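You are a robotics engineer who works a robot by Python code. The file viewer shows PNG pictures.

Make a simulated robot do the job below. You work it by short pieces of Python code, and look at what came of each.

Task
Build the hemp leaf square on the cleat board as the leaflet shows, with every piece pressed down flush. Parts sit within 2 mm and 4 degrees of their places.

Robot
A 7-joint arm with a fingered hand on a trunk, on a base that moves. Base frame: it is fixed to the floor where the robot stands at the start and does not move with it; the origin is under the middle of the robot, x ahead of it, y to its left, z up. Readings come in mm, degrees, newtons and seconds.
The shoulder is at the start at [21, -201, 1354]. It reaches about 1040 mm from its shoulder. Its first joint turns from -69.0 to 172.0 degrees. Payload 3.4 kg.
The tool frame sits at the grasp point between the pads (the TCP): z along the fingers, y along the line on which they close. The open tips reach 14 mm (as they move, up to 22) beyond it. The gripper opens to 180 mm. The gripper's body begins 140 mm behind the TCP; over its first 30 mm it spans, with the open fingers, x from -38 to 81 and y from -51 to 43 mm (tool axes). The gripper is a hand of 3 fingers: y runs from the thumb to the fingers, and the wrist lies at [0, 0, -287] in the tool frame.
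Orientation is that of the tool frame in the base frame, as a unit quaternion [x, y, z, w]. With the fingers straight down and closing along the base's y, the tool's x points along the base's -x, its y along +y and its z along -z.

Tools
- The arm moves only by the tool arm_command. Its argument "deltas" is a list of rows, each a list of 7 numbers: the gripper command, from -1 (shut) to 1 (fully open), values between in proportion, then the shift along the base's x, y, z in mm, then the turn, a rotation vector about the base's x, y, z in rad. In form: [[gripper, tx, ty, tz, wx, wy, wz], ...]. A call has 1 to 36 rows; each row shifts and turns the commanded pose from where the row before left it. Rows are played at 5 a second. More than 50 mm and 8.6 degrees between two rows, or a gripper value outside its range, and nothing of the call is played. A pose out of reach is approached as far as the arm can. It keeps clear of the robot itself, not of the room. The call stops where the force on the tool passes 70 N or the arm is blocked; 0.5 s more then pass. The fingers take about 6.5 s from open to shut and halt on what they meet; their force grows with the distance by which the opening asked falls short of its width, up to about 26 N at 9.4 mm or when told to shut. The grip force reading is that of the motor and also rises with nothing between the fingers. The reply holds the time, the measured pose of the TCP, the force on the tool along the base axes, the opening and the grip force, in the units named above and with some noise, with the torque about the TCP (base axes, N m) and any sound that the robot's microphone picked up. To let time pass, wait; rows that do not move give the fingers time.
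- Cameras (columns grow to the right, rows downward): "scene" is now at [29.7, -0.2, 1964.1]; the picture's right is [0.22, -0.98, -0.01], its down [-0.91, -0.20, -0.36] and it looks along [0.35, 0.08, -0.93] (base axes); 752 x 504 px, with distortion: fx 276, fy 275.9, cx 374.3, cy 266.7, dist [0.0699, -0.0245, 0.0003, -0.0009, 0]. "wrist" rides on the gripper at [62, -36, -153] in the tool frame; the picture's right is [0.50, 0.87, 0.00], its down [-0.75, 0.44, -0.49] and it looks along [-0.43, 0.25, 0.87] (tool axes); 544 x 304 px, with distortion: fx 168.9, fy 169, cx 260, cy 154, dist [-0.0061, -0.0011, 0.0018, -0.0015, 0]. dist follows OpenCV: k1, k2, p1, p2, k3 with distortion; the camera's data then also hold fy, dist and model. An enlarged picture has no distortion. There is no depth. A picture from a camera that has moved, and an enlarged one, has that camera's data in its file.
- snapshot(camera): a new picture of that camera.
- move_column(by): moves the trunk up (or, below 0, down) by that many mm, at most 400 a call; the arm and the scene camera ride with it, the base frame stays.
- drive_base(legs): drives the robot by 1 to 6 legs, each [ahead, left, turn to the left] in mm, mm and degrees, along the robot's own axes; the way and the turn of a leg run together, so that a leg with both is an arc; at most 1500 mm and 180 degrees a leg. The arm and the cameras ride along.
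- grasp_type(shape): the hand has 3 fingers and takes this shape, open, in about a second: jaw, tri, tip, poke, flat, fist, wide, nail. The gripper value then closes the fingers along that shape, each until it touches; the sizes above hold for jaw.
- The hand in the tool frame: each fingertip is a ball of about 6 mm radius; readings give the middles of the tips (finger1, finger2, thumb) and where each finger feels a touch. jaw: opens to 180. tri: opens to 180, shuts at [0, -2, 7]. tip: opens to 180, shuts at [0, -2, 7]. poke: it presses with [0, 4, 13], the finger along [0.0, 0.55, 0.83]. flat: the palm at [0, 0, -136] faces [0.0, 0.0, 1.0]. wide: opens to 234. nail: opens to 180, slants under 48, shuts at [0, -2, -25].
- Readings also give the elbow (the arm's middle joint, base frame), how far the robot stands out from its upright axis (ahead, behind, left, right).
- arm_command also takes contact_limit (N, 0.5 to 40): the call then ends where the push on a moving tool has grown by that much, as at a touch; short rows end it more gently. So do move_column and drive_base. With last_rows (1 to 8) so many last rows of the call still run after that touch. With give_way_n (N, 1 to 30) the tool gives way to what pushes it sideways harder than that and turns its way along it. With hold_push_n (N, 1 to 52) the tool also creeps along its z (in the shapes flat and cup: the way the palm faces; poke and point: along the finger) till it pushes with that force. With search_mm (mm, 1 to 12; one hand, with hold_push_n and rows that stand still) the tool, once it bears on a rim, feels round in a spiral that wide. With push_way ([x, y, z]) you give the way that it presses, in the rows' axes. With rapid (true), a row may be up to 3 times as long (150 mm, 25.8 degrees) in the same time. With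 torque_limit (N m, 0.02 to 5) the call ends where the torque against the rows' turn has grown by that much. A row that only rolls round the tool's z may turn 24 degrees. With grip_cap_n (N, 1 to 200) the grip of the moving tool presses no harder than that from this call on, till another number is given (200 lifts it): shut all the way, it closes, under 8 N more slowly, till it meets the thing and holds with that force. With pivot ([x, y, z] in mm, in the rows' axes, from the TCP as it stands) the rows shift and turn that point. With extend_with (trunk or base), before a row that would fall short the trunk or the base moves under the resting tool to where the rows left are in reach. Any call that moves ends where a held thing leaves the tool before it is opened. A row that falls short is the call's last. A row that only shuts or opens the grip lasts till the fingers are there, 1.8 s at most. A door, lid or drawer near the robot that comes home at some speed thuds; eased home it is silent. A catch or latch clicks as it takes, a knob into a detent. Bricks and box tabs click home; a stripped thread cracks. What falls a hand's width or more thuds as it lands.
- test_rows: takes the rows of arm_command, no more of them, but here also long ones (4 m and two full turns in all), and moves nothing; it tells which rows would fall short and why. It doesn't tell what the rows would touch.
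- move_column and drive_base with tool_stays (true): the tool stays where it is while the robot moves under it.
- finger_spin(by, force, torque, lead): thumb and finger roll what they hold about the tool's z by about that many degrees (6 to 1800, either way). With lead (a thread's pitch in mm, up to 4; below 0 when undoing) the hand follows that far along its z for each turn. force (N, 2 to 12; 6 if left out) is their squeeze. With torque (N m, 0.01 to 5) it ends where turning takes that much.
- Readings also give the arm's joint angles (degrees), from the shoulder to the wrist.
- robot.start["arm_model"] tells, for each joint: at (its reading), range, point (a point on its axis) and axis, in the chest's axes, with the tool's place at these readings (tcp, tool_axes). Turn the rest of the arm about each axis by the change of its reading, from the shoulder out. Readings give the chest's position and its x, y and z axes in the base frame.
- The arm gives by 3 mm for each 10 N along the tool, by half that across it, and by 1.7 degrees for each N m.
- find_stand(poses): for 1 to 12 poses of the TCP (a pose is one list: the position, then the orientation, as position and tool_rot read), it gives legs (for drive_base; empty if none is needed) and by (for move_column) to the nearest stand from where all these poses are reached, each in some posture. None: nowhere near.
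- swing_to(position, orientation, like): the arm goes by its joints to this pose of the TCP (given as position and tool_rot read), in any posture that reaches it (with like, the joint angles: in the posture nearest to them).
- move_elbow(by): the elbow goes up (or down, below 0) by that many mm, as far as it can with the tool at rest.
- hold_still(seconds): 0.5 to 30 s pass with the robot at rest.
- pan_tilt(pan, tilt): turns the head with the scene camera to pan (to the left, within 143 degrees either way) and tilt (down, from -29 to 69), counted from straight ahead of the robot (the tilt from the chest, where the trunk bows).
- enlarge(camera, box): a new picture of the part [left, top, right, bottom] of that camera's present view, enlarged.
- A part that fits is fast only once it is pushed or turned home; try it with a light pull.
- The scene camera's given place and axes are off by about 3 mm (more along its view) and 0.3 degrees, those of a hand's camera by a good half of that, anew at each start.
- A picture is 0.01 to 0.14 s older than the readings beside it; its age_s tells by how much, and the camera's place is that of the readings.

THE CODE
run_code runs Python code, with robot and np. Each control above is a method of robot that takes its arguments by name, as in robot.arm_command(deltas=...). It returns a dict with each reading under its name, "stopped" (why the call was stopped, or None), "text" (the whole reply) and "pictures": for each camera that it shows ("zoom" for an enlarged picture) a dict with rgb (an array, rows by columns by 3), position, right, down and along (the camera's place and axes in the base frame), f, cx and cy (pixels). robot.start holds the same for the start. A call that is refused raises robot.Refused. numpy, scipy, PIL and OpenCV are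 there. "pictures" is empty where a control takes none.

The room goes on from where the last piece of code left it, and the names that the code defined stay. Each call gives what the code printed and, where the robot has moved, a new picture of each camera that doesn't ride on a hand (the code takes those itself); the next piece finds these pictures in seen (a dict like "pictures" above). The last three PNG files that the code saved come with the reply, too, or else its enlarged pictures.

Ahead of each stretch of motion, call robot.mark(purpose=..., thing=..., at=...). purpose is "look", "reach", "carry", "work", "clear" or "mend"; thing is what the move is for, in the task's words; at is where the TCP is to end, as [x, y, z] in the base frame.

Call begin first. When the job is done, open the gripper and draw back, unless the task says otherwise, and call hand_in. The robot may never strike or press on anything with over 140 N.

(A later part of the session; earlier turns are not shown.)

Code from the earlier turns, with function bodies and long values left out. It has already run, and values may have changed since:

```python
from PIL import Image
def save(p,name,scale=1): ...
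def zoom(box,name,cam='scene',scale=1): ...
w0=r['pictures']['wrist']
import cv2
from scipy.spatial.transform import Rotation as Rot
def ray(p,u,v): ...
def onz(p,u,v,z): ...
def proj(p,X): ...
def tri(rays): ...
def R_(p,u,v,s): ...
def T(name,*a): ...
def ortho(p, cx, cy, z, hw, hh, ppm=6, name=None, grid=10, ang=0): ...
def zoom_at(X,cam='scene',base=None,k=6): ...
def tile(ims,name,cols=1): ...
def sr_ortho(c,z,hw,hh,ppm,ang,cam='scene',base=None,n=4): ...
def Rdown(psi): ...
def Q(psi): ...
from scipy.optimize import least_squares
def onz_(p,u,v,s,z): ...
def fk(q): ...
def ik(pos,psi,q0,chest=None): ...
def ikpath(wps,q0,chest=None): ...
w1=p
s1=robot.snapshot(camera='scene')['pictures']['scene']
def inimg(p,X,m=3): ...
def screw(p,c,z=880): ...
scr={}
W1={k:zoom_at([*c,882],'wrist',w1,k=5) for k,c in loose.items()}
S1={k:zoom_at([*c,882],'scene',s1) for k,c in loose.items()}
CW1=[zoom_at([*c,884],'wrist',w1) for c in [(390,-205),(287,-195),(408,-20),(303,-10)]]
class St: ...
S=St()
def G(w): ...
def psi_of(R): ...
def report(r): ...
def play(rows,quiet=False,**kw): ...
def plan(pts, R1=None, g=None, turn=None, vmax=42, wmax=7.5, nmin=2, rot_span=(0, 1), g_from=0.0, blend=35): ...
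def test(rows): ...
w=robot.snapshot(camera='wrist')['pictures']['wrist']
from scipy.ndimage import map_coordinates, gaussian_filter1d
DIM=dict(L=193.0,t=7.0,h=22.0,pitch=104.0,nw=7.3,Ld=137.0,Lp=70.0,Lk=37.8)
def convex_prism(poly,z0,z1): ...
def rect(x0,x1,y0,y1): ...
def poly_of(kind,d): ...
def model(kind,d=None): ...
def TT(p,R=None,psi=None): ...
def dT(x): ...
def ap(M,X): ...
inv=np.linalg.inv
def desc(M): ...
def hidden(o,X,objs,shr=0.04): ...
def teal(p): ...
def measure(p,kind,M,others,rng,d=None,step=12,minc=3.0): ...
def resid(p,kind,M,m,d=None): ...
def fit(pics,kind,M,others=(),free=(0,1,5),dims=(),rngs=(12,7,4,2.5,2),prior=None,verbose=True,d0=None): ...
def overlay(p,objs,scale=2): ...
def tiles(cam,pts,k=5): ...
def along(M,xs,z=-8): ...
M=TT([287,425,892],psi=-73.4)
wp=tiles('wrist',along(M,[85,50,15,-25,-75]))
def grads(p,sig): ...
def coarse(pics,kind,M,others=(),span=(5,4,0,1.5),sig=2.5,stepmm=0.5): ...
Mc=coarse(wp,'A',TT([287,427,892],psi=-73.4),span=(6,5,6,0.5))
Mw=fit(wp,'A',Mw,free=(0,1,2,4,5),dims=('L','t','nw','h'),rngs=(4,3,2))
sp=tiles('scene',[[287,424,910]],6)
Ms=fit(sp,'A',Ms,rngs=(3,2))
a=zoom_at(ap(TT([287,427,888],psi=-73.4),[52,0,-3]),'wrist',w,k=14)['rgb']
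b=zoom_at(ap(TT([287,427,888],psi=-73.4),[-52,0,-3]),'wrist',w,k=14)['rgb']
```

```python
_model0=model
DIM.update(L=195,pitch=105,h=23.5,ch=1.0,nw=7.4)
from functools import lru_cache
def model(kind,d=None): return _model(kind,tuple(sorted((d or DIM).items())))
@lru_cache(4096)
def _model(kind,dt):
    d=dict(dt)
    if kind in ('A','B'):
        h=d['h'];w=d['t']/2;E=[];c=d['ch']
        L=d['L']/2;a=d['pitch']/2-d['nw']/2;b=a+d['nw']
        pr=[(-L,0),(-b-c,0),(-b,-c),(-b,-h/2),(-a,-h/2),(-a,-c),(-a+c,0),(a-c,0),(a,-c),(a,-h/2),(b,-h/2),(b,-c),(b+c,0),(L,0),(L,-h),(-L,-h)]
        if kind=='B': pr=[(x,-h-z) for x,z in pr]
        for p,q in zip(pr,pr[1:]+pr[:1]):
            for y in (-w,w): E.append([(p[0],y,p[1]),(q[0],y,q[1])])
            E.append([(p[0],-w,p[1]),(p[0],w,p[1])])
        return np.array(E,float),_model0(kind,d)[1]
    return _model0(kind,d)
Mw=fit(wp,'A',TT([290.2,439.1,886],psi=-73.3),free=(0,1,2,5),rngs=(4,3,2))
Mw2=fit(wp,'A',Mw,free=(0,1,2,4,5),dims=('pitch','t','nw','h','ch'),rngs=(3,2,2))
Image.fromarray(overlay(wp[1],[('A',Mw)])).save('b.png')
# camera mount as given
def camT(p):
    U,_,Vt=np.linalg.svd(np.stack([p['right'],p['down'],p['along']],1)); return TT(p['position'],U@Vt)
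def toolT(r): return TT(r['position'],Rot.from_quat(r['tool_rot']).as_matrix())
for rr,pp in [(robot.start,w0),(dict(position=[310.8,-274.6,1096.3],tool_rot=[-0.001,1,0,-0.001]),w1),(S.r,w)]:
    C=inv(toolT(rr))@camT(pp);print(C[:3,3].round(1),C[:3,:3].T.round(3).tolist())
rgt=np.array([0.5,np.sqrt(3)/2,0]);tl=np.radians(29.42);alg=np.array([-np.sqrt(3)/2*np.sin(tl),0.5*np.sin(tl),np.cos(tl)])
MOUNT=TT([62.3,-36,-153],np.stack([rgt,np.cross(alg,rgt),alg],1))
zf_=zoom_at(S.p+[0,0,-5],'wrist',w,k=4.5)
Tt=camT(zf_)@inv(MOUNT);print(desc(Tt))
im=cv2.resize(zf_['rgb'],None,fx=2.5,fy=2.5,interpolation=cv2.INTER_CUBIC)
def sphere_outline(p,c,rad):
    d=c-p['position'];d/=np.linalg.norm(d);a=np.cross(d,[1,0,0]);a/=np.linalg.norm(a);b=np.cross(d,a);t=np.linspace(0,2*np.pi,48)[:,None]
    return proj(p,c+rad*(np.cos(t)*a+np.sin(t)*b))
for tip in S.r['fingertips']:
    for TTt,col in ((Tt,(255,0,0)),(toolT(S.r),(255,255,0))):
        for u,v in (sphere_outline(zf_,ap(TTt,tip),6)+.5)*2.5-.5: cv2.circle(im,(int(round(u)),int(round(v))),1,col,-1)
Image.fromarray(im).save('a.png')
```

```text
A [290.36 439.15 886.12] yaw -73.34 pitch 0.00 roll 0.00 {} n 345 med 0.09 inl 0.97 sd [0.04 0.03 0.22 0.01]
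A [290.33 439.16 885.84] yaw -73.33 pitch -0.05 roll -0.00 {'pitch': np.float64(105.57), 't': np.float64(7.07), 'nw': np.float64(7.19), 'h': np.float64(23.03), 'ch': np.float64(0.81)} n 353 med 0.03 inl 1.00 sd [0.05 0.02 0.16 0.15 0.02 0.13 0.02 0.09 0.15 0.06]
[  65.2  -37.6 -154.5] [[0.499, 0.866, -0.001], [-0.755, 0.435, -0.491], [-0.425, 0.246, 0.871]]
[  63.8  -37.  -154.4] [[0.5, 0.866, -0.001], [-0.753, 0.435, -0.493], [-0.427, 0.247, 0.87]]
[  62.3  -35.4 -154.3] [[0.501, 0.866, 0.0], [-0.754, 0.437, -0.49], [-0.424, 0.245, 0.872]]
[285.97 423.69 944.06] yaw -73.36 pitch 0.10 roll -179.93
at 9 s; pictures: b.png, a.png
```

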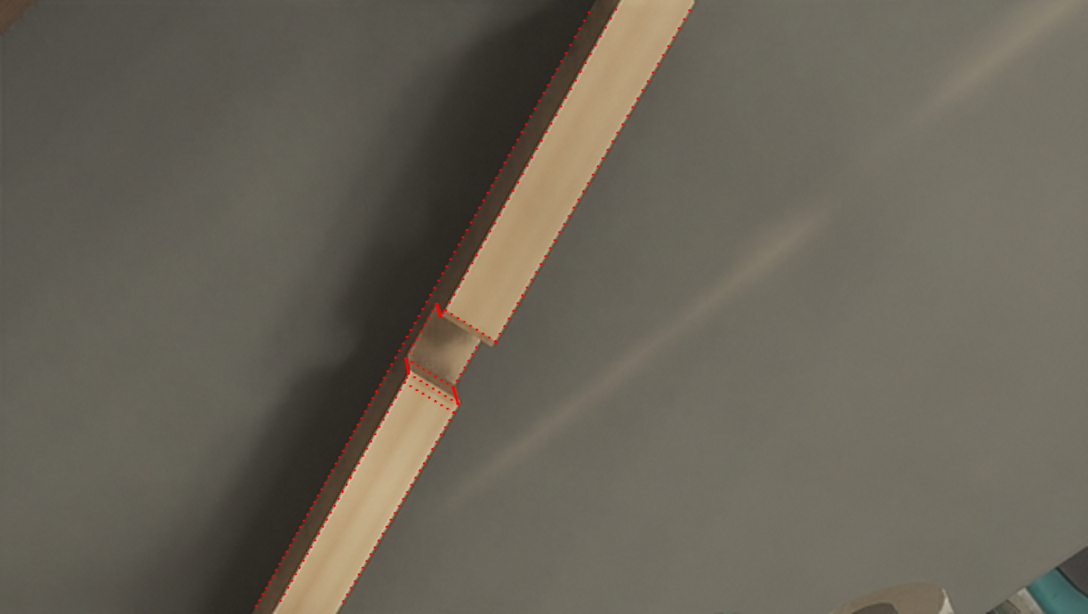

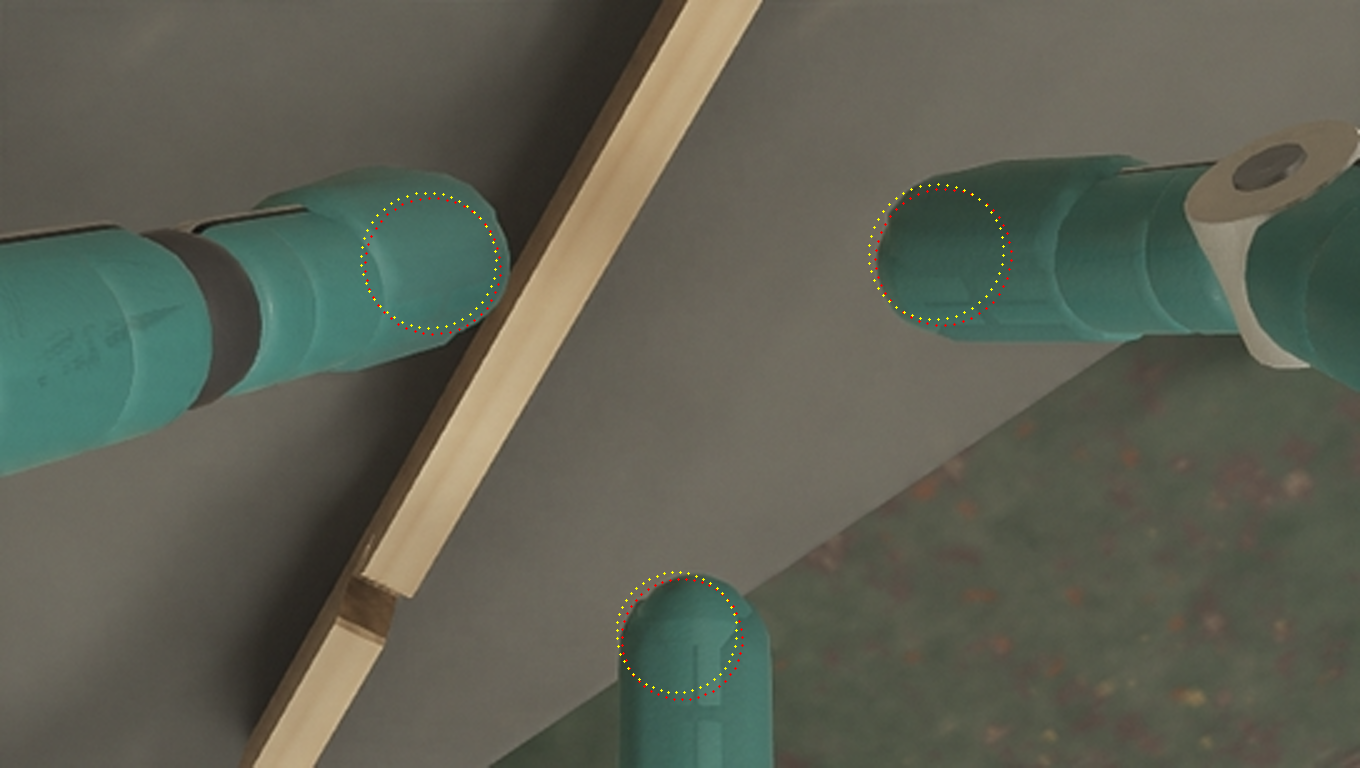

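```python
DIM.update(pitch=105.55,t=7.05,nw=7.2,h=23.0,ch=0.8)
MOUNT=MOUNT@TT([-0.78,0.4,0])
FL=np.diag([1.,-1,-1,1])   # tool axes -> upright hand axes (x along the piece, z up, thumb on +y)
def handT(p): return camT(p)@inv(MOUNT)@FL
def cmdH(): return TT(S.p,S.R)@FL
def wcam(): return robot.snapshot(camera='wrist')['pictures']['wrist']
Mw=fit(wp,'A',Mw,free=(0,1,2,5),rngs=(3,2))
H=handT(wp[0]);print('hand',desc(H))
S.p=H[:3,3].copy()   # count the commanded pose from here
def grasp_pose(M,depth=8,xoff=0,yoff=3.3,flip=False):
    Hh=M@TT([xoff,0,0],psi=180 if flip else 0)@TT([0,-yoff,7.5-depth]); return Hh[:3,3],(Hh@FL)[:3,:3]
p,R=grasp_pose(Mw);print(p,psi_of(R))
rows=plan([p+[0,0,22],p],R,G(32),vmax=20,blend=15)
robot.mark(purpose='reach',thing='first notched strip',at=list(map(float,p)))
r=play(rows)
wp=tiles('wrist',along(Mw,[85,50,15,-25,-75]))
M1=fit(wp,'A',coarse(wp,'A',Mw,span=(2.5,2.5,2,0.5)),free=(0,1,2,5),rngs=(4,3,2));H=handT(wp[0]);print('hand',desc(H));print('rel',desc(inv(H)@M1))
save(zoom_at(S.p+[0,0,-5],'wrist',None,k=4.5),'a.png',2)
```

```text
A [290.34 439.15 885.84] yaw -73.34 pitch 0.00 roll 0.00 {} n 353 med 0.04 inl 1.00 sd [0.03 0.01 0.1  0.01]
hand [285.69 422.88 943.87] yaw -73.36 pitch 0.10 roll 0.07
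[287.17759174 438.20564066 885.3433501 ] -73.34012613673247
t 10.4 stopped None | pos [287.7, 440.6, 882.1] cmd [287.2 438.2 885.3] psi -73.4 dR [ 0.    0.   -0.08]
   F [0.5, -0.5, -0.6] T [-0.02, 0.0, -0.02] w 31.2 gf 0.0 tips [[19.7, 11.2, 7.4], [-19.6, 11.0, 7.3], [-0.3, -22.3, 6.9]]
   {'joint angles': [70.8, -10.7, -99.5, 84.8, -108.9, 82.9, 81.7], "joints allow a turn about the tool's z of": [110.0, -250.0]}
A [295.46 430.18 893.07] yaw -73.60 pitch 0.00 roll 0.00 {} n 119 med 0.06 inl 0.99 sd [3.27 0.58 2.95 0.02]
hand [288.   439.68 884.43] yaw -73.31 pitch 0.10 roll 0.13
rel [11.23  4.43  8.65] yaw -0.30 pitch -0.10 roll -0.13
at 10 s; pictures: scene, a.png
```

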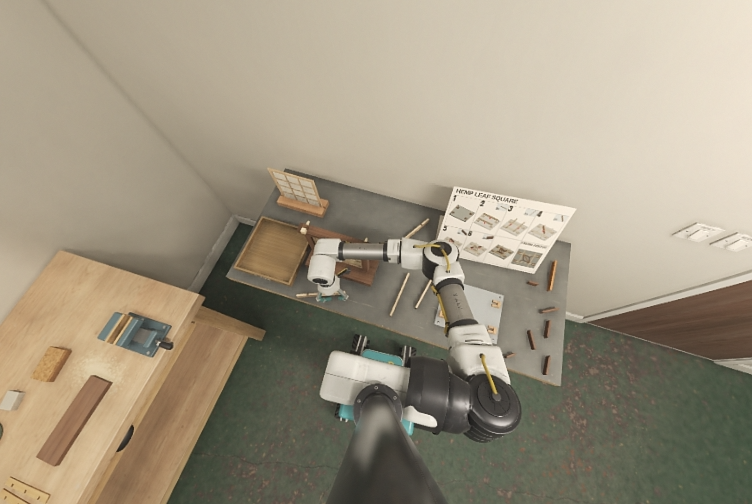

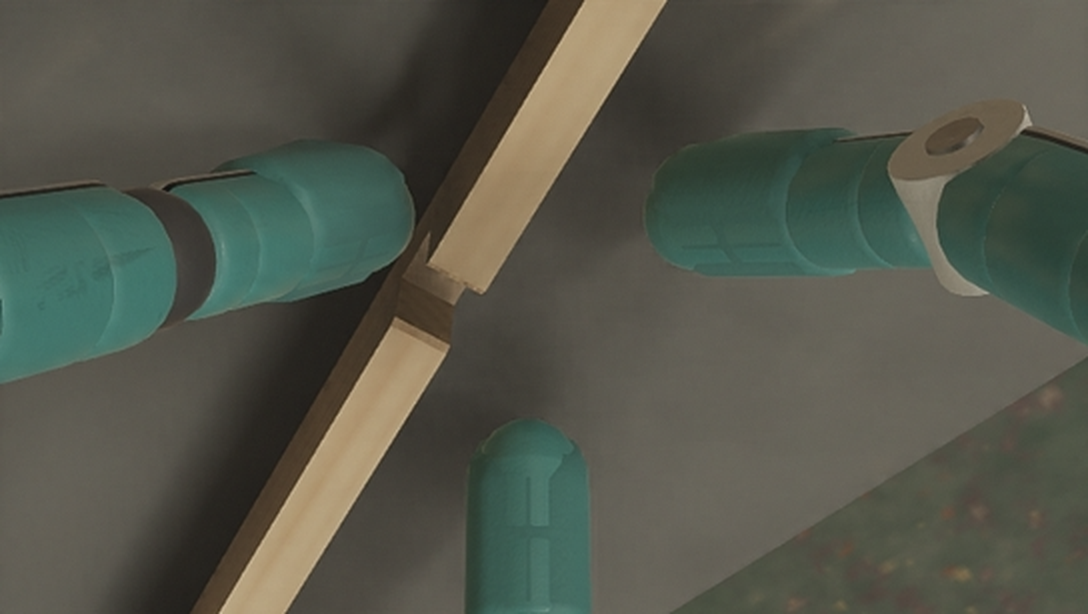

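```python
print(S.r['text'])
w=wcam();save(w,'a.png',2)
sp=tiles('scene',[[287,440,900]],6);save(sp[0],'b.png',1.5)
```

```text
t: 10.4
position: [287.7, 440.6, 882.1]
tool_rot: [0.802, -0.598, 0.0, 0.0]
force: [0.5, -0.5, -0.6]
wrist_torque: [-0.02, 0.0, -0.02]
width: 31.2
grasp_force: 0.0
shape: jaw
fingertips: [[19.7, 11.2, 7.4], [-19.6, 11.0, 7.3], [-0.3, -22.3, 6.9]]
joint angles: [70.8, -10.7, -99.5, 84.8, -108.9, 82.9, 81.7]
elbow: [370.4, 101.1, 1226.5]
joints allow a turn about the tool's z of: [110.0, -250.0]
trunk travel left (down, up): [-460.0, 83.0]
robot x, y, heading: [-4.7, 194.3, 0.0]
stands out: [447.0, 266.0, 298.0, 271.0]
chest position: [5.1, 195.3, 1355.1]
chest axes: [[1.0, 0.0, -0.0062], [0.0, 1.0, 0.0006], [0.0062, -0.0006, 1.0]]
head pan, tilt: [12.5, 68.8]
at 10 s; pictures: a.png, b.png
```

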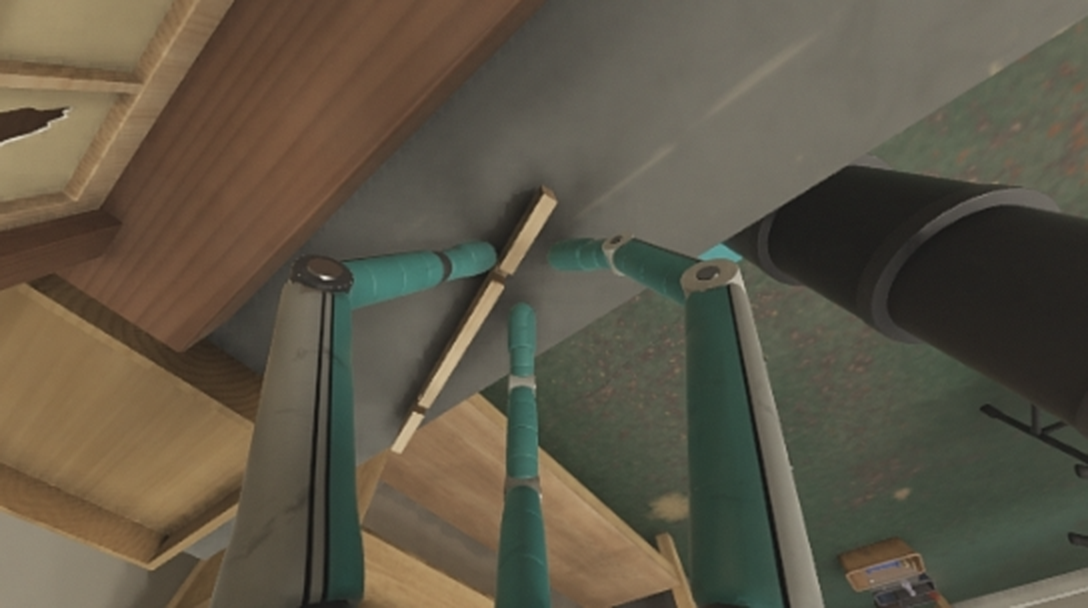

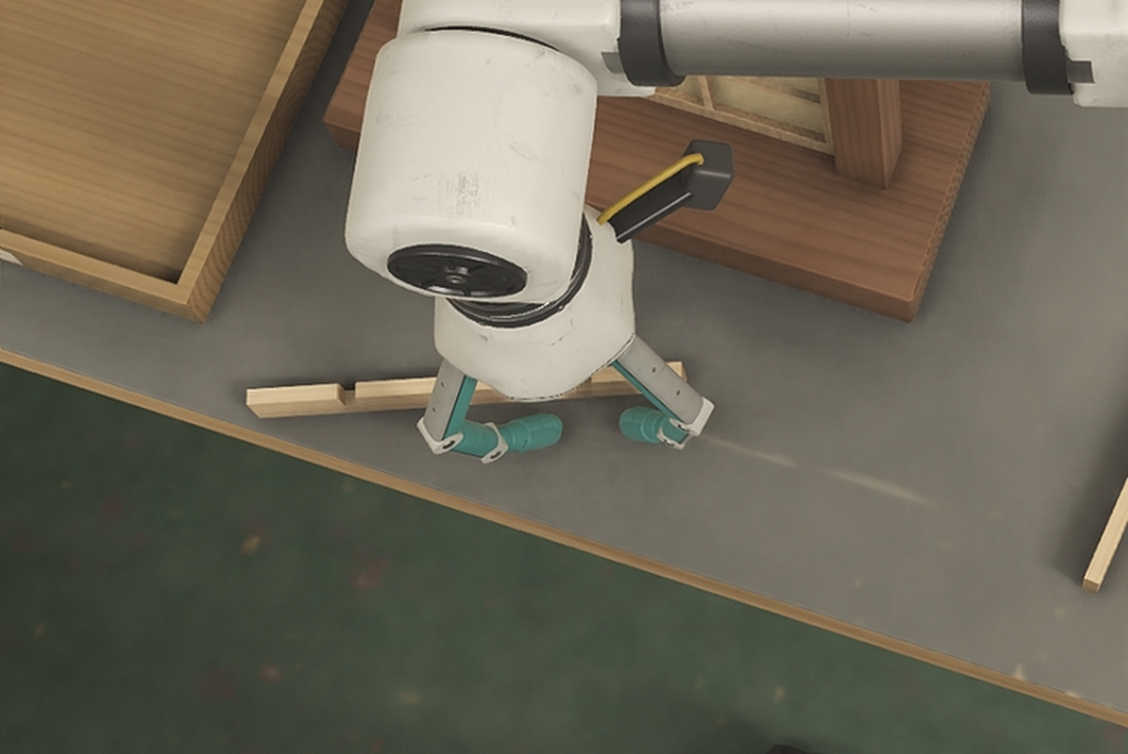

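```python
M0=Mw@TT([-56,0,0])
wp=tiles('wrist',along(M0,[85,50,5,-60,-90]))
Mc=coarse(wp,'A',M0,span=(8,5,0,1));print(desc(Mc))
M1=fit(wp,'A',Mc,free=(0,1,2,5),rngs=(5,4,3,2));H=handT(wp[0]);print('hand',desc(H));print('rel',desc(inv(H)@M1))
tile([overlay(p,[('A',M1)],1) for p in wp],'a.png',2)
S.p=H[:3,3].copy()
p,R=grasp_pose(M1);print(p,psi_of(R))
rows=plan([p],R,vmax=20);test(rows)
```

```text
[275.1  493.57 885.84] yaw -73.34 pitch 0.00 roll 0.00
A [275.12 493.85 885.26] yaw -73.60 pitch 0.00 roll 0.00 {} n 144 med 0.06 inl 0.99 sd [0.13 0.12 0.61 0.01]
hand [288.   439.68 884.43] yaw -73.31 pitch 0.10 roll 0.13
rel [-55.58   3.22   0.73] yaw -0.30 pitch -0.10 roll -0.13
[271.95527228 492.91443619 884.7627299 ] -73.60211920459042
4 every row is in reach
fingertips at the last pose, as now bent (base frame): [[266.0, 472.0, 876.0], [255.0, 508.0, 876.0], [292.0, 499.0, 877.0]]
at 10 s; pictures: scene, a.png
```

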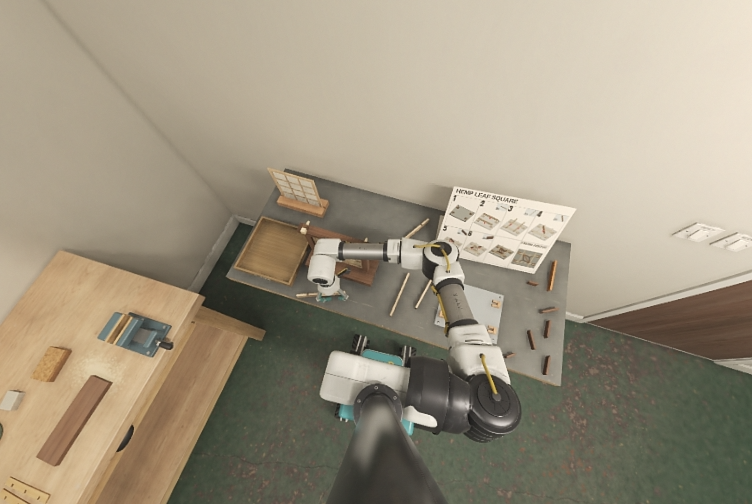

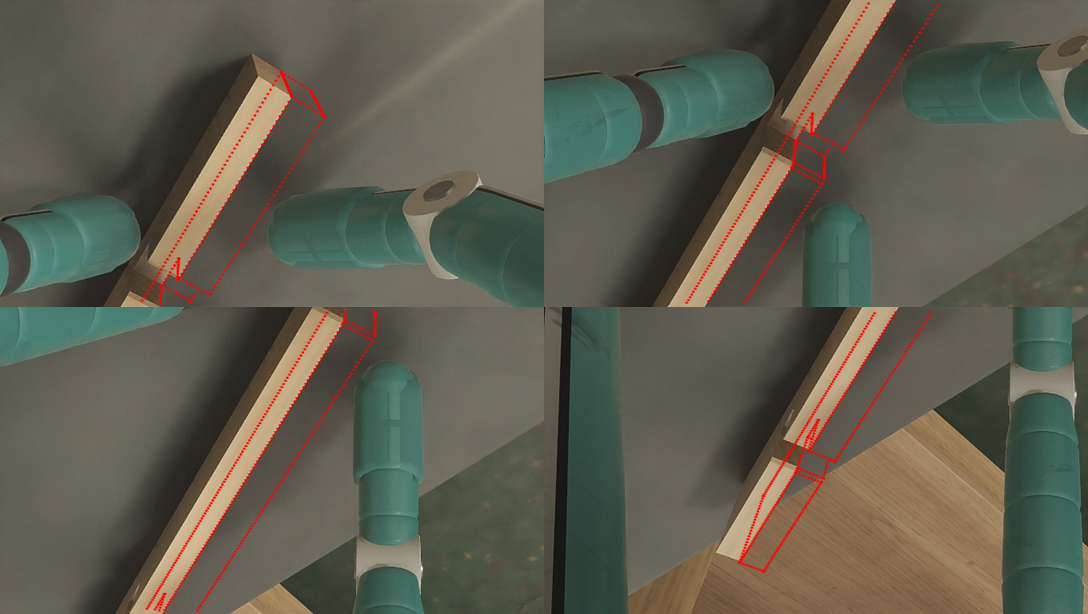

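```python
Mc=coarse(wp,'A',M1@TT([0,7,0]),span=(3,3,0,1));print(desc(Mc))
M1=fit(wp,'A',Mc,free=(0,1,2,5),rngs=(5,4,3,2));print('rel',desc(inv(H)@M1))
fit(wp,'A',M1,free=range(6),rngs=(3,2))
tile([overlay(p,[('A',M1)],1) for p in wp],'a.png',2)
p,R=grasp_pose(M1);print(p,psi_of(R))
rows=plan([p],R,vmax=20);test(rows)
```

```text
[281.84 495.82 885.26] yaw -73.60 pitch 0.00 roll 0.00
A [281.83 495.81 884.87] yaw -73.61 pitch 0.00 roll 0.00 {} n 308 med 0.09 inl 1.00 sd [0.04 0.02 0.1  0.01]
rel [-55.54  10.22   0.32] yaw -0.30 pitch -0.10 roll -0.13
A [281.81 495.81 884.84] yaw -73.59 pitch -0.05 roll 0.14 {} n 309 med 0.04 inl 1.00 sd [0.04 0.02 0.09 0.03 0.05 0.01]
[278.66494925 494.88175225 884.36642865] -73.60763569632098
4 every row is in reach
fingertips at the last pose, as now bent (base frame): [[272.0, 474.0, 876.0], [262.0, 510.0, 876.0], [299.0, 501.0, 876.0]]
at 10 s; pictures: scene, a.png
```

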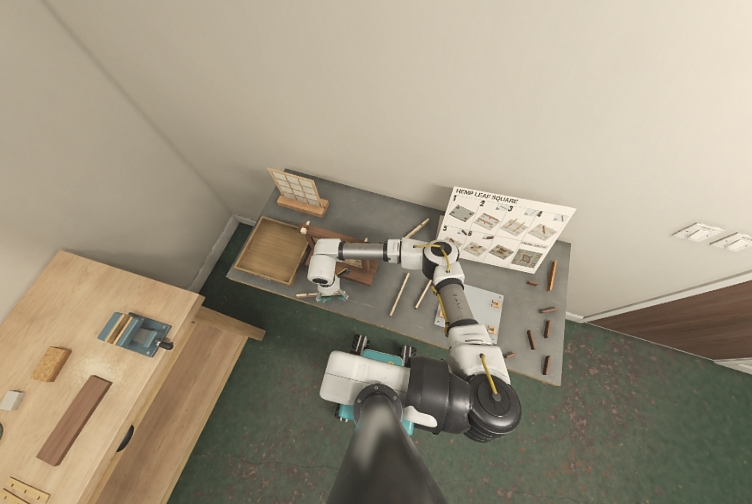

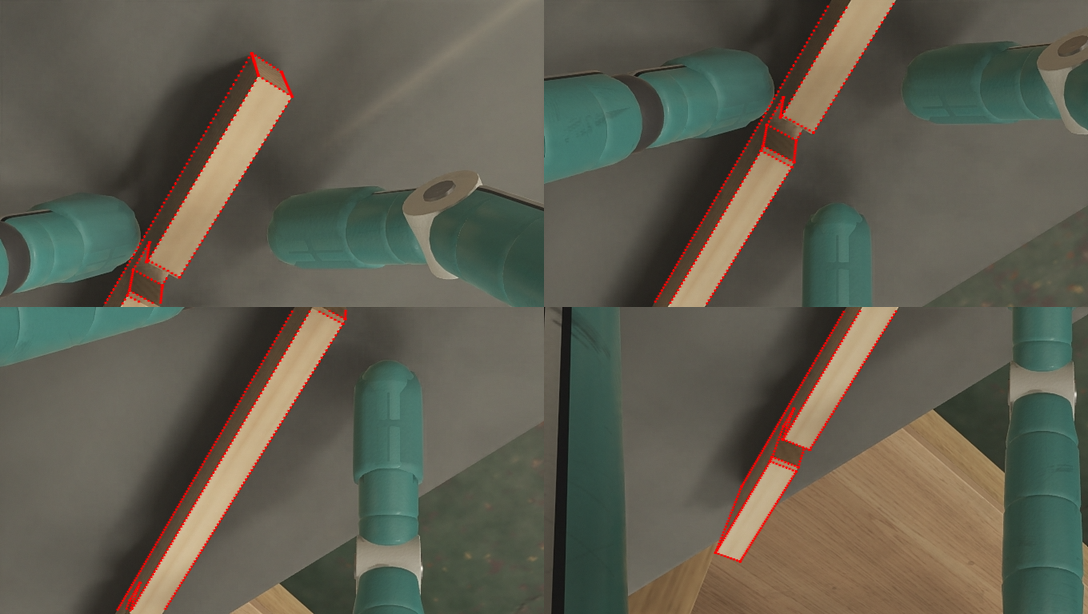

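```python
robot.mark(purpose='reach',thing='first notched strip',at=list(map(float,p)))
r=play(rows)
def look(kind,M,xs,others=(),span=(3,3,0,1),free=(0,1,2,5),name='a.png',k=5):
    wp=tiles('wrist',along(M,xs),k)
    Mc=coarse(wp,kind,M,others,span=span) if span else M
    M1=fit(wp,kind,Mc,others,free=free,rngs=(5,4,3,2));H=handT(wp[0]);print('hand',desc(H));print('rel',desc(inv(H)@M1))
    if name: tile([overlay(p,[(kind,M1)],1 if len(wp)>2 else 2) for p in wp],name,2 if len(wp)>2 else 1)
    look.wp=wp
    return M1,H
XA=[85,50,5,-55,-90]
M1,H=look('A',M1,XA)
```

```text
t 11.8 stopped None | pos [276.8, 495.8, 883.0] cmd [278.7 494.9 884.4] psi -73.4 dR [0.   0.   0.19]
   F [0.9, -0.1, 0.0] T [-0.01, -0.02, -0.01] w 31.2 gf 0.0 tips [[19.7, 11.2, 7.4], [-19.6, 11.0, 7.3], [-0.3, -22.3, 6.9]]
   {'joint angles': [69.3, -19.0, -99.1, 74.7, -108.8, 83.1, 79.8], "joints allow a turn about the tool's z of": [120.0, -250.0]}
A [281.03 495.76 884.97] yaw -73.74 pitch 0.00 roll 0.00 {} n 399 med 0.11 inl 1.00 sd [0.02 0.01 0.05 0.  ]
hand [276.98 494.88 883.63] yaw -73.42 pitch 0.07 roll 0.08
rel [0.31 4.13 1.33] yaw -0.32 pitch -0.07 roll -0.08
at 12 s; pictures: scene, a.png
```

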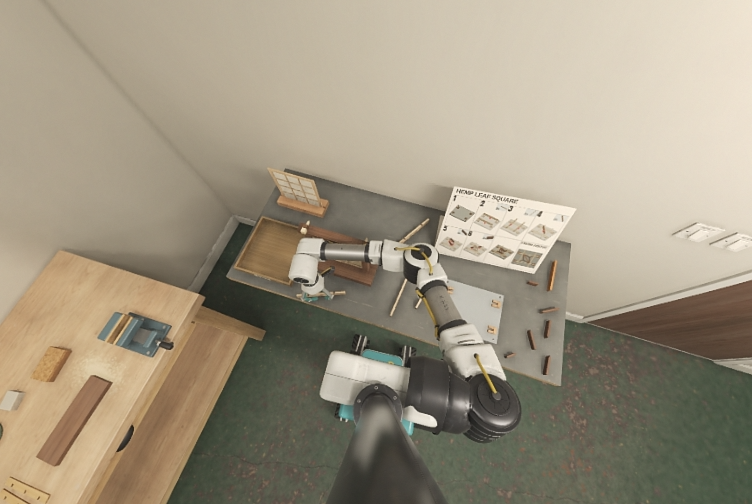

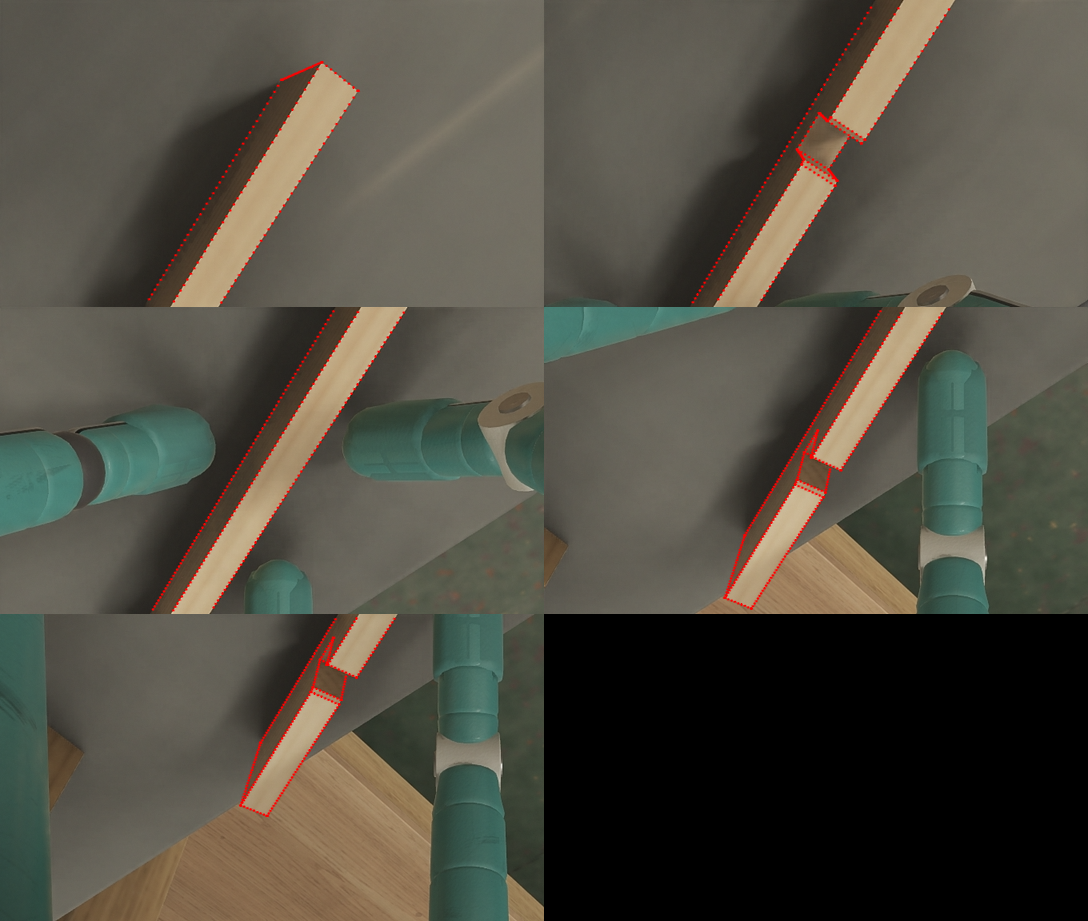

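```python
S.p=H[:3,3].copy()
d=H[:3,:3]@np.array([0.3,0.8,0.3])
r=play([[G(20),*d,0,0,np.radians(-0.2)],[-1,0,0,0,0,0,0]])
M1,H=look('A',M1,XA,span=(2,2,0,1),free=range(6))
```

```text
t 14.5 stopped None | pos [277.8, 495.5, 883.0] cmd [277.8 494.8 883.9] psi -73.9 dR [-0.07 -0.09 -0.09]
   F [0.0, 0.8, 0.4] T [0.03, -0.03, 0.01] w 7.6 gf 26.1 tips [[3.9, 5.3, 6.3], [-2.6, 3.7, 6.5], [0.1, -8.4, 6.4]]
   {'touch': [None, None, [0.2, -6.2, 5.8]], 'joint angles': [69.4, -18.8, -99.0, 74.9, -108.8, 83.1, 80.2], "joints allow a turn about the tool's z of": [120.0, -250.0]}
A [279.69 492.87 885.4 ] yaw -74.39 pitch -1.28 roll 1.80 {} n 367 med 0.08 inl 0.99 sd [0.05 0.03 0.12 0.03 0.1  0.03]
hand [277.77 491.87 883.32] yaw -73.90 pitch 0.11 roll 0.00
rel [-0.44  2.12  2.08] yaw -0.49 pitch -1.40 roll 1.79
at 15 s; pictures: scene, a.png
```

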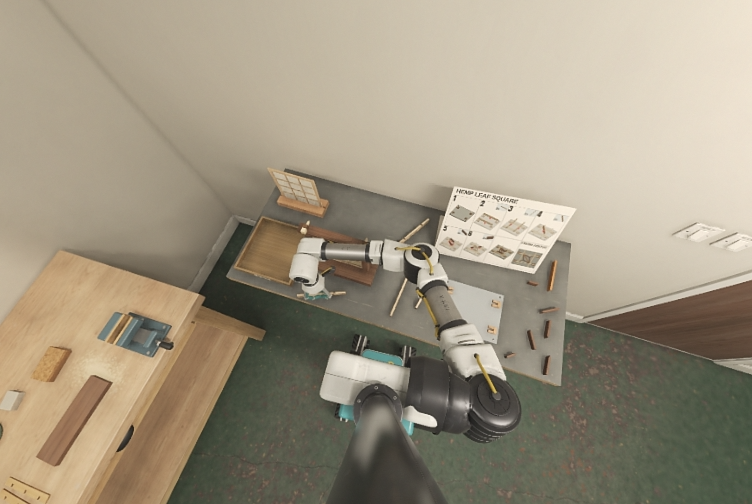

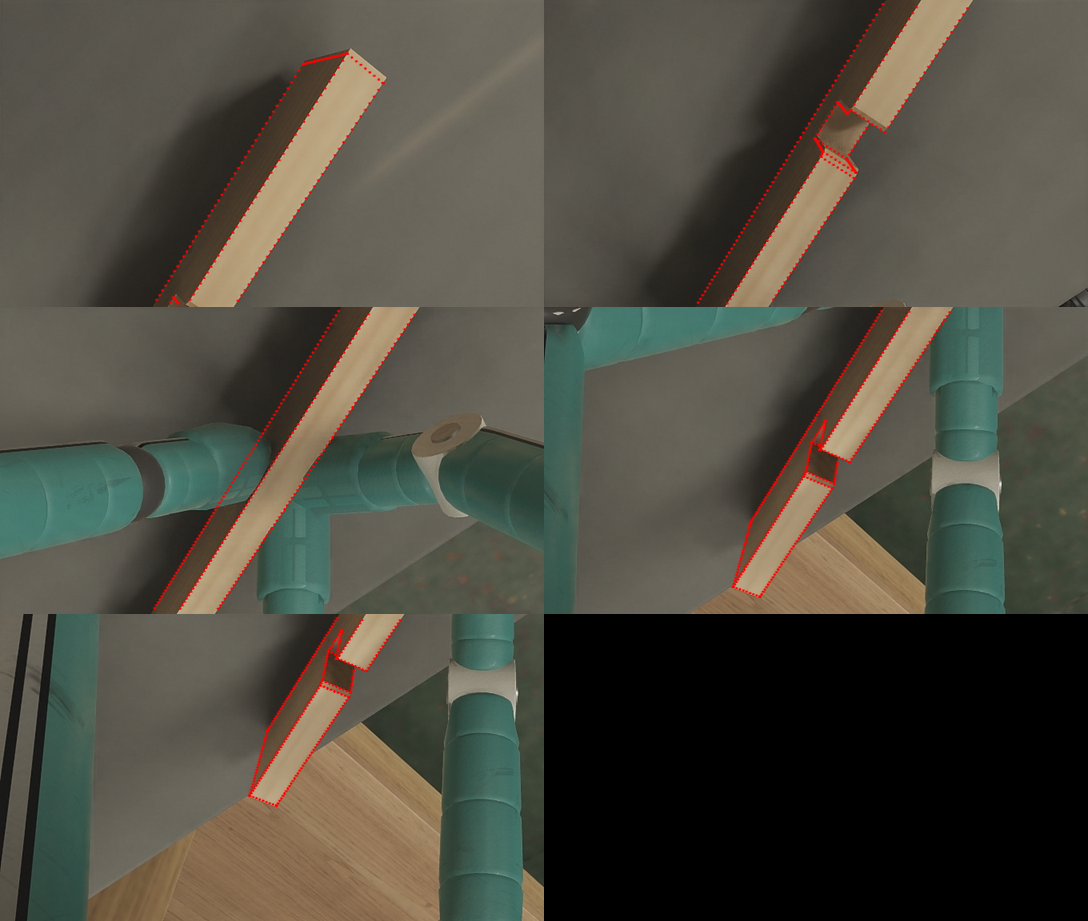

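```python
M1=fit(look.wp,'A',M1,free=range(6),rngs=(8,8,6,4,3,2));print('rel',desc(inv(H)@M1))
DIM.update(bx=197.0,by=237.0,bt=10.0,hc=8.0,cc=1.5,sw=7.4,cw=10.0,cl=20.0,ew=12.0,Lc=195.4,cp=105.55,eh=13.7)
def board_model(d):
    E=[];C=[]
    def loop(pl,z):
        for p,q in zip(pl,pl[1:]+pl[:1]):E.append([(*p,z),(*q,z)])
    pl=rect(-d['bx']/2,d['bx']/2,-d['by']/2,d['by']/2);loop(pl,0);C.append(convex_prism(pl,-d['bt'],0))
    c=d['cc'];hc=d['hc']
    for sx in (-1,1):
        for sy in (-1,1):
            x=sx*d['cp']/2;e=d['Lc']/2
            for x0,x1,y0,y1 in [(x-d['sw']/2-d['cw'],x-d['sw']/2,e-d['cl'],e),(x+d['sw']/2,x+d['sw']/2+d['cw'],e-d['cl'],e),(x-d['eh'],x+d['eh'],e,e+d['ew'])]:
                y0,y1=sorted((sy*y0,sy*y1));pl=rect(x0,x1,y0,y1)
                loop(pl,0);loop(pl,hc-c);loop(rect(x0+c,x1-c,y0+c,y1-c),hc)
                for p in pl:E.append([(*p,0),(*p,hc-c)])
                N,D=convex_prism(pl,0,hc);N2=(N[:4]+[0,0,1])/np.sqrt(2);D2=(D[:4]+hc-c)/np.sqrt(2)
                C.append((np.r_[N,N2],np.r_[D,D2]))
    return np.array(E,float),C
Xs={k:v['w1'][0]+v['w1'][1]*(872.5-v['w1'][0][2])/v['w1'][1][2] for k,v in scr.items()}
c0=np.mean(list(Xs.values()),0);e=Xs['FL']+Xs['NL']-Xs['FR']-Xs['NR'];print(c0,np.degrees(np.arctan2(e[1],e[0]))-90,np.linalg.norm(e)/2,np.linalg.norm(Xs['FL']-Xs['NL']))
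MB=TT([c0[0],c0[1],872],psi=np.degrees(np.arctan2(e[1],e[0]))-90)
MB=fit(CW1,'board',MB,free=(0,1,2,5),rngs=(5,4,3))
BD=('bx','by','hc','cc','sw','cw','cl','ew','Lc','eh')
MB=fit(CW1,'board',MB,free=range(6),dims=BD,rngs=(4,3,3,2,2))
DIM.update(fit.d)
tile([overlay(p,[('board',MB)],2) for p in CW1[:2]],'a.png')
tile([overlay(p,[('board',MB)],2) for p in CW1[2:]],'b.png')
```

```text
A [280.01 492.19 885.96] yaw -74.45 pitch -1.00 roll 1.73 {} n 379 med 0.05 inl 1.00 sd [0.02 0.01 0.05 0.03 0.04 0.01]
rel [0.3  2.24 2.64] yaw -0.55 pitch -1.12 roll 1.73
[349.44815939 -99.21231796 872.5       ] -5.279167481969793 212.34266112779915 174.16722261425863
board [ 347.95 -101.96  877.12] yaw -5.29 pitch 0.00 roll 0.00 {} n 430 med 0.57 inl 0.54 sd [0.02 0.03 0.07 0.01]
board [ 348.69 -100.75  874.33] yaw -5.26 pitch 0.07 roll 0.10 {'bx': np.float64(198.54), 'by': np.float64(237.94), 'hc': np.float64(9.65), 'cc': np.float64(1.46), 'sw': np.float64(7.5), 'cw': np.float64(9.0), 'cl': np.float64(19.93), 'ew': np.float64(11.99), 'Lc': np.float64(195.51), 'eh': np.float64(12.74)} n 313 med 0.07 inl 0.98 sd [0.04 0.14 0.22 0.06 0.04 0.01 0.11 0.22 0.09 0.03 0.07 0.05 0.14 0.08
 0.22 0.05]
at 15 s; pictures: a.png, b.png
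```

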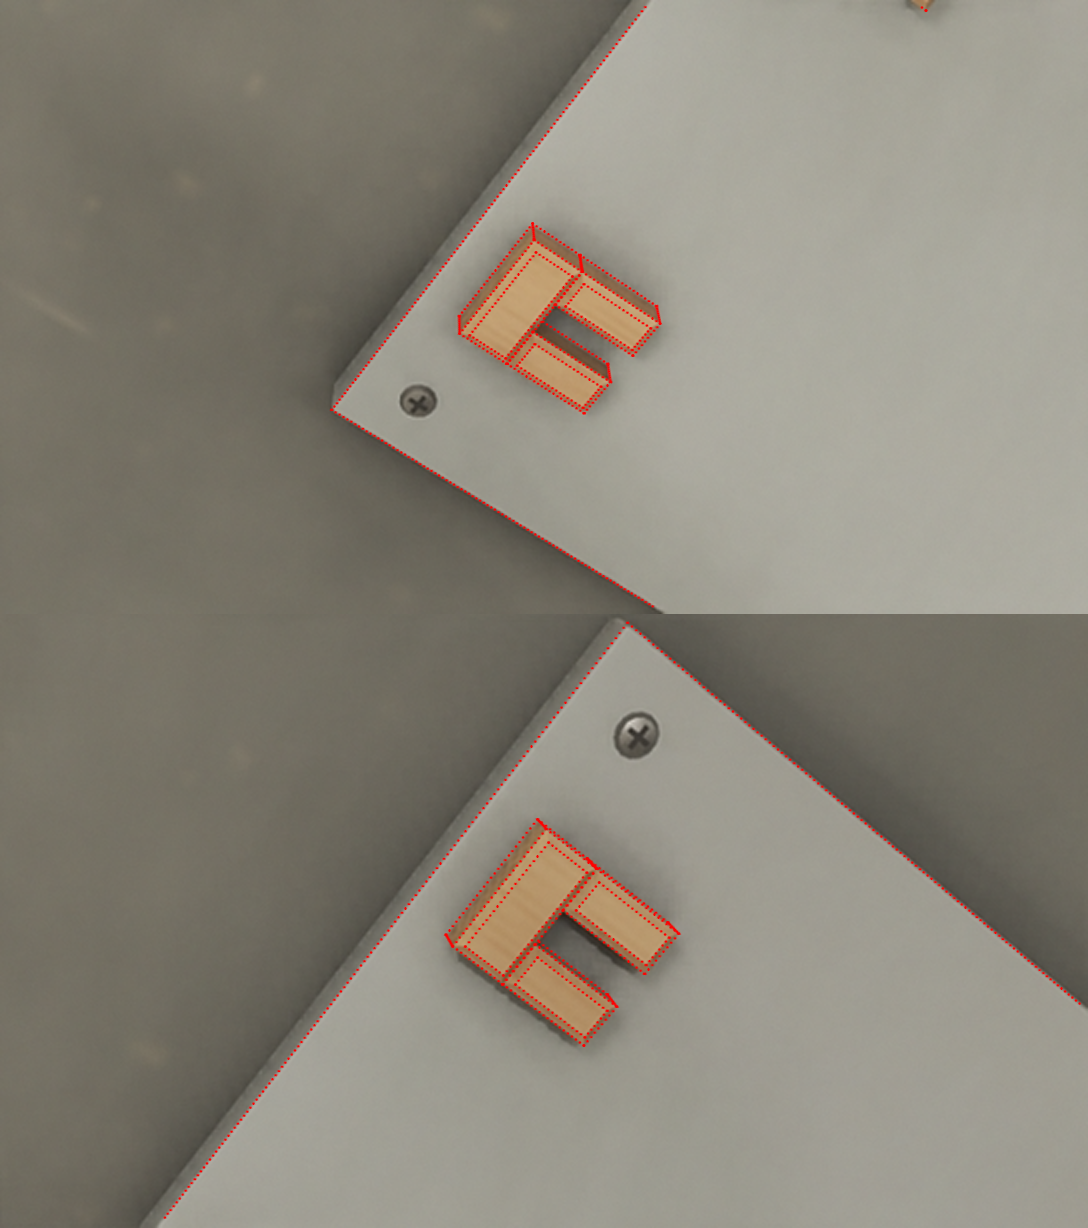

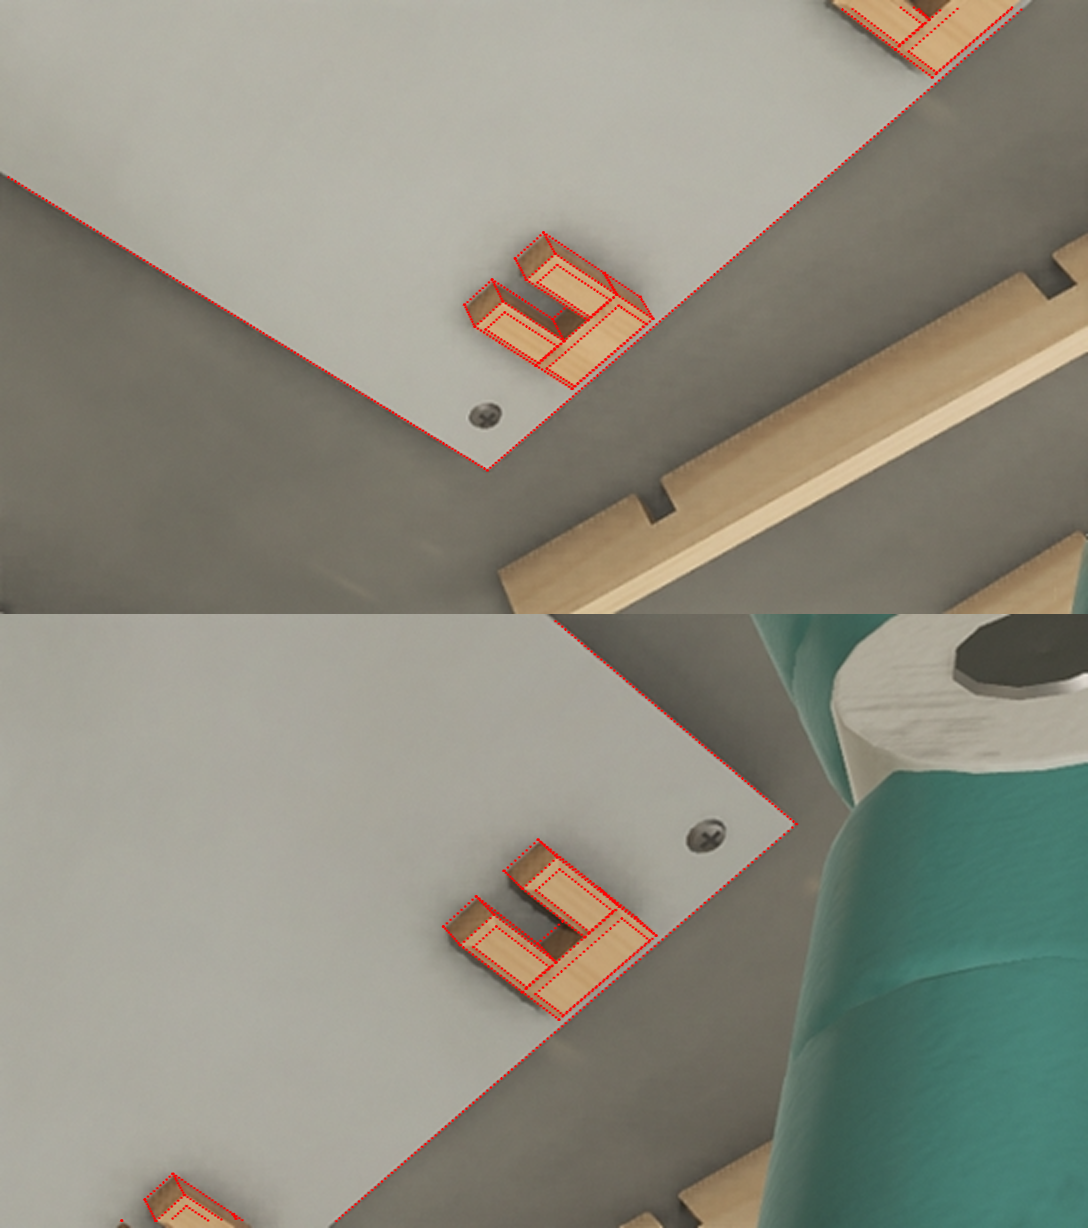

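```python
MB=TT([348.7,-100.75,874.0],psi=-5.26)
REL=inv(H)@M1
def tool_for(Mt,rel):
    Hh=Mt@inv(rel); return Hh[:3,3],(Hh@FL)[:3,:3]
def up(z): return TT([0,0,z])
SEAT={'A1':TT([-DIM['cp']/2,0,DIM['h']],psi=-90),'A2':TT([DIM['cp']/2,0,DIM['h']],psi=-90),
      'B1':TT([0,DIM['pitch']/2,DIM['h']],psi=0),'B2':TT([0,-DIM['pitch']/2,DIM['h']],psi=0)}
p,R=tool_for(MB@up(17)@SEAT['A1'],REL);print(p)
rows=plan([S.p+[0,0,62],[p[0],p[1]+15,942],p],R,rot_span=(0.25,0.85))
robot.mark(purpose='carry',thing='first notched strip',at=list(map(float,p-[0,0,17])))
r=play(rows)
placed=[]
def survey(kind,rel,xs,bpts,span=(2,2,0,1),bspan=(4,4,3,0.5),k=5,show=None):
    global MBc
    H=handT(wcam());M=H@rel
    wp=tiles('wrist',along(M,xs,-12)+[ap(MB,b) for b in bpts],k)
    oth=lambda B:[('board',B)]+[(kk,B@m) for kk,m in placed]
    if span: M=coarse(wp,kind,M,oth(MB),span=span)
    M=fit(wp,kind,M,oth(MB),free=range(6),rngs=(7,6,4,3,2,2),prior=[.05,.05,.1,.1,.1,.05])
    B=coarse(wp,'board',MB,[(kind,M)]+oth(MB)[1:],span=bspan,stepmm=0.7)
    B=fit(wp,'board',B,[(kind,M)]+oth(B)[1:],free=range(6),rngs=(5,4,3,2))
    print('hand',desc(H));print('in hand',desc(inv(H)@M));print('on board',desc(inv(B)@M))
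    survey.wp=wp;tile([overlay(p,[(kind,M)]+oth(B),1) for p in wp[:8]],'a.png',2)
    return M,B,H
CL=[[-52.8,-95,5],[-52.8,95,5],[52.8,-95,5],[52.8,95,5]]
M,B,H=survey('A',REL,XA,CL)
```

```text
[293.86886767 -95.36795902 911.43794399]
t 20.6 stopped None | pos [293.9, -95.6, 909.9] cmd [293.9 -95.4 911.4] psi -94.6 dR [-0.32 -0.12  0.11]
   F [0.5, 0.3, -0.2] T [-0.02, -0.01, 0.0] w 7.6 gf 25.6 tips [[3.9, 5.3, 6.3], [-2.6, 3.7, 6.5], [0.1, -8.4, 6.4]]
   {'touch': [None, None, [-0.6, -4.4, 6.1]], 'joint angles': [74.4, 79.3, -100.3, 126.9, -106.8, 71.9, 55.0], "joints allow a turn about the tool's z of": [120.0, -220.0]}
A [295.29 -99.03 912.57] yaw -95.08 pitch -0.42 roll 0.41 {} n 384 med 0.05 inl 1.00 sd [0.02 0.02 0.06 0.03 0.05 0.01]
board [ 349.6  -102.13  871.94] yaw -5.27 pitch -0.09 roll -0.19 {} n 421 med 0.12 inl 0.90 sd [0.01 0.02 0.03 0.02 0.01 0.01]
hand [293.08 -98.52 910.03] yaw -94.62 pitch 0.90 roll -1.69
in hand [0.29 2.17 2.61] yaw -0.49 pitch -1.30 roll 2.11
on board [-54.3   -2.04  40.71] yaw -89.80 pitch -0.23 roll 0.32
at 21 s; pictures: scene, a.png
```

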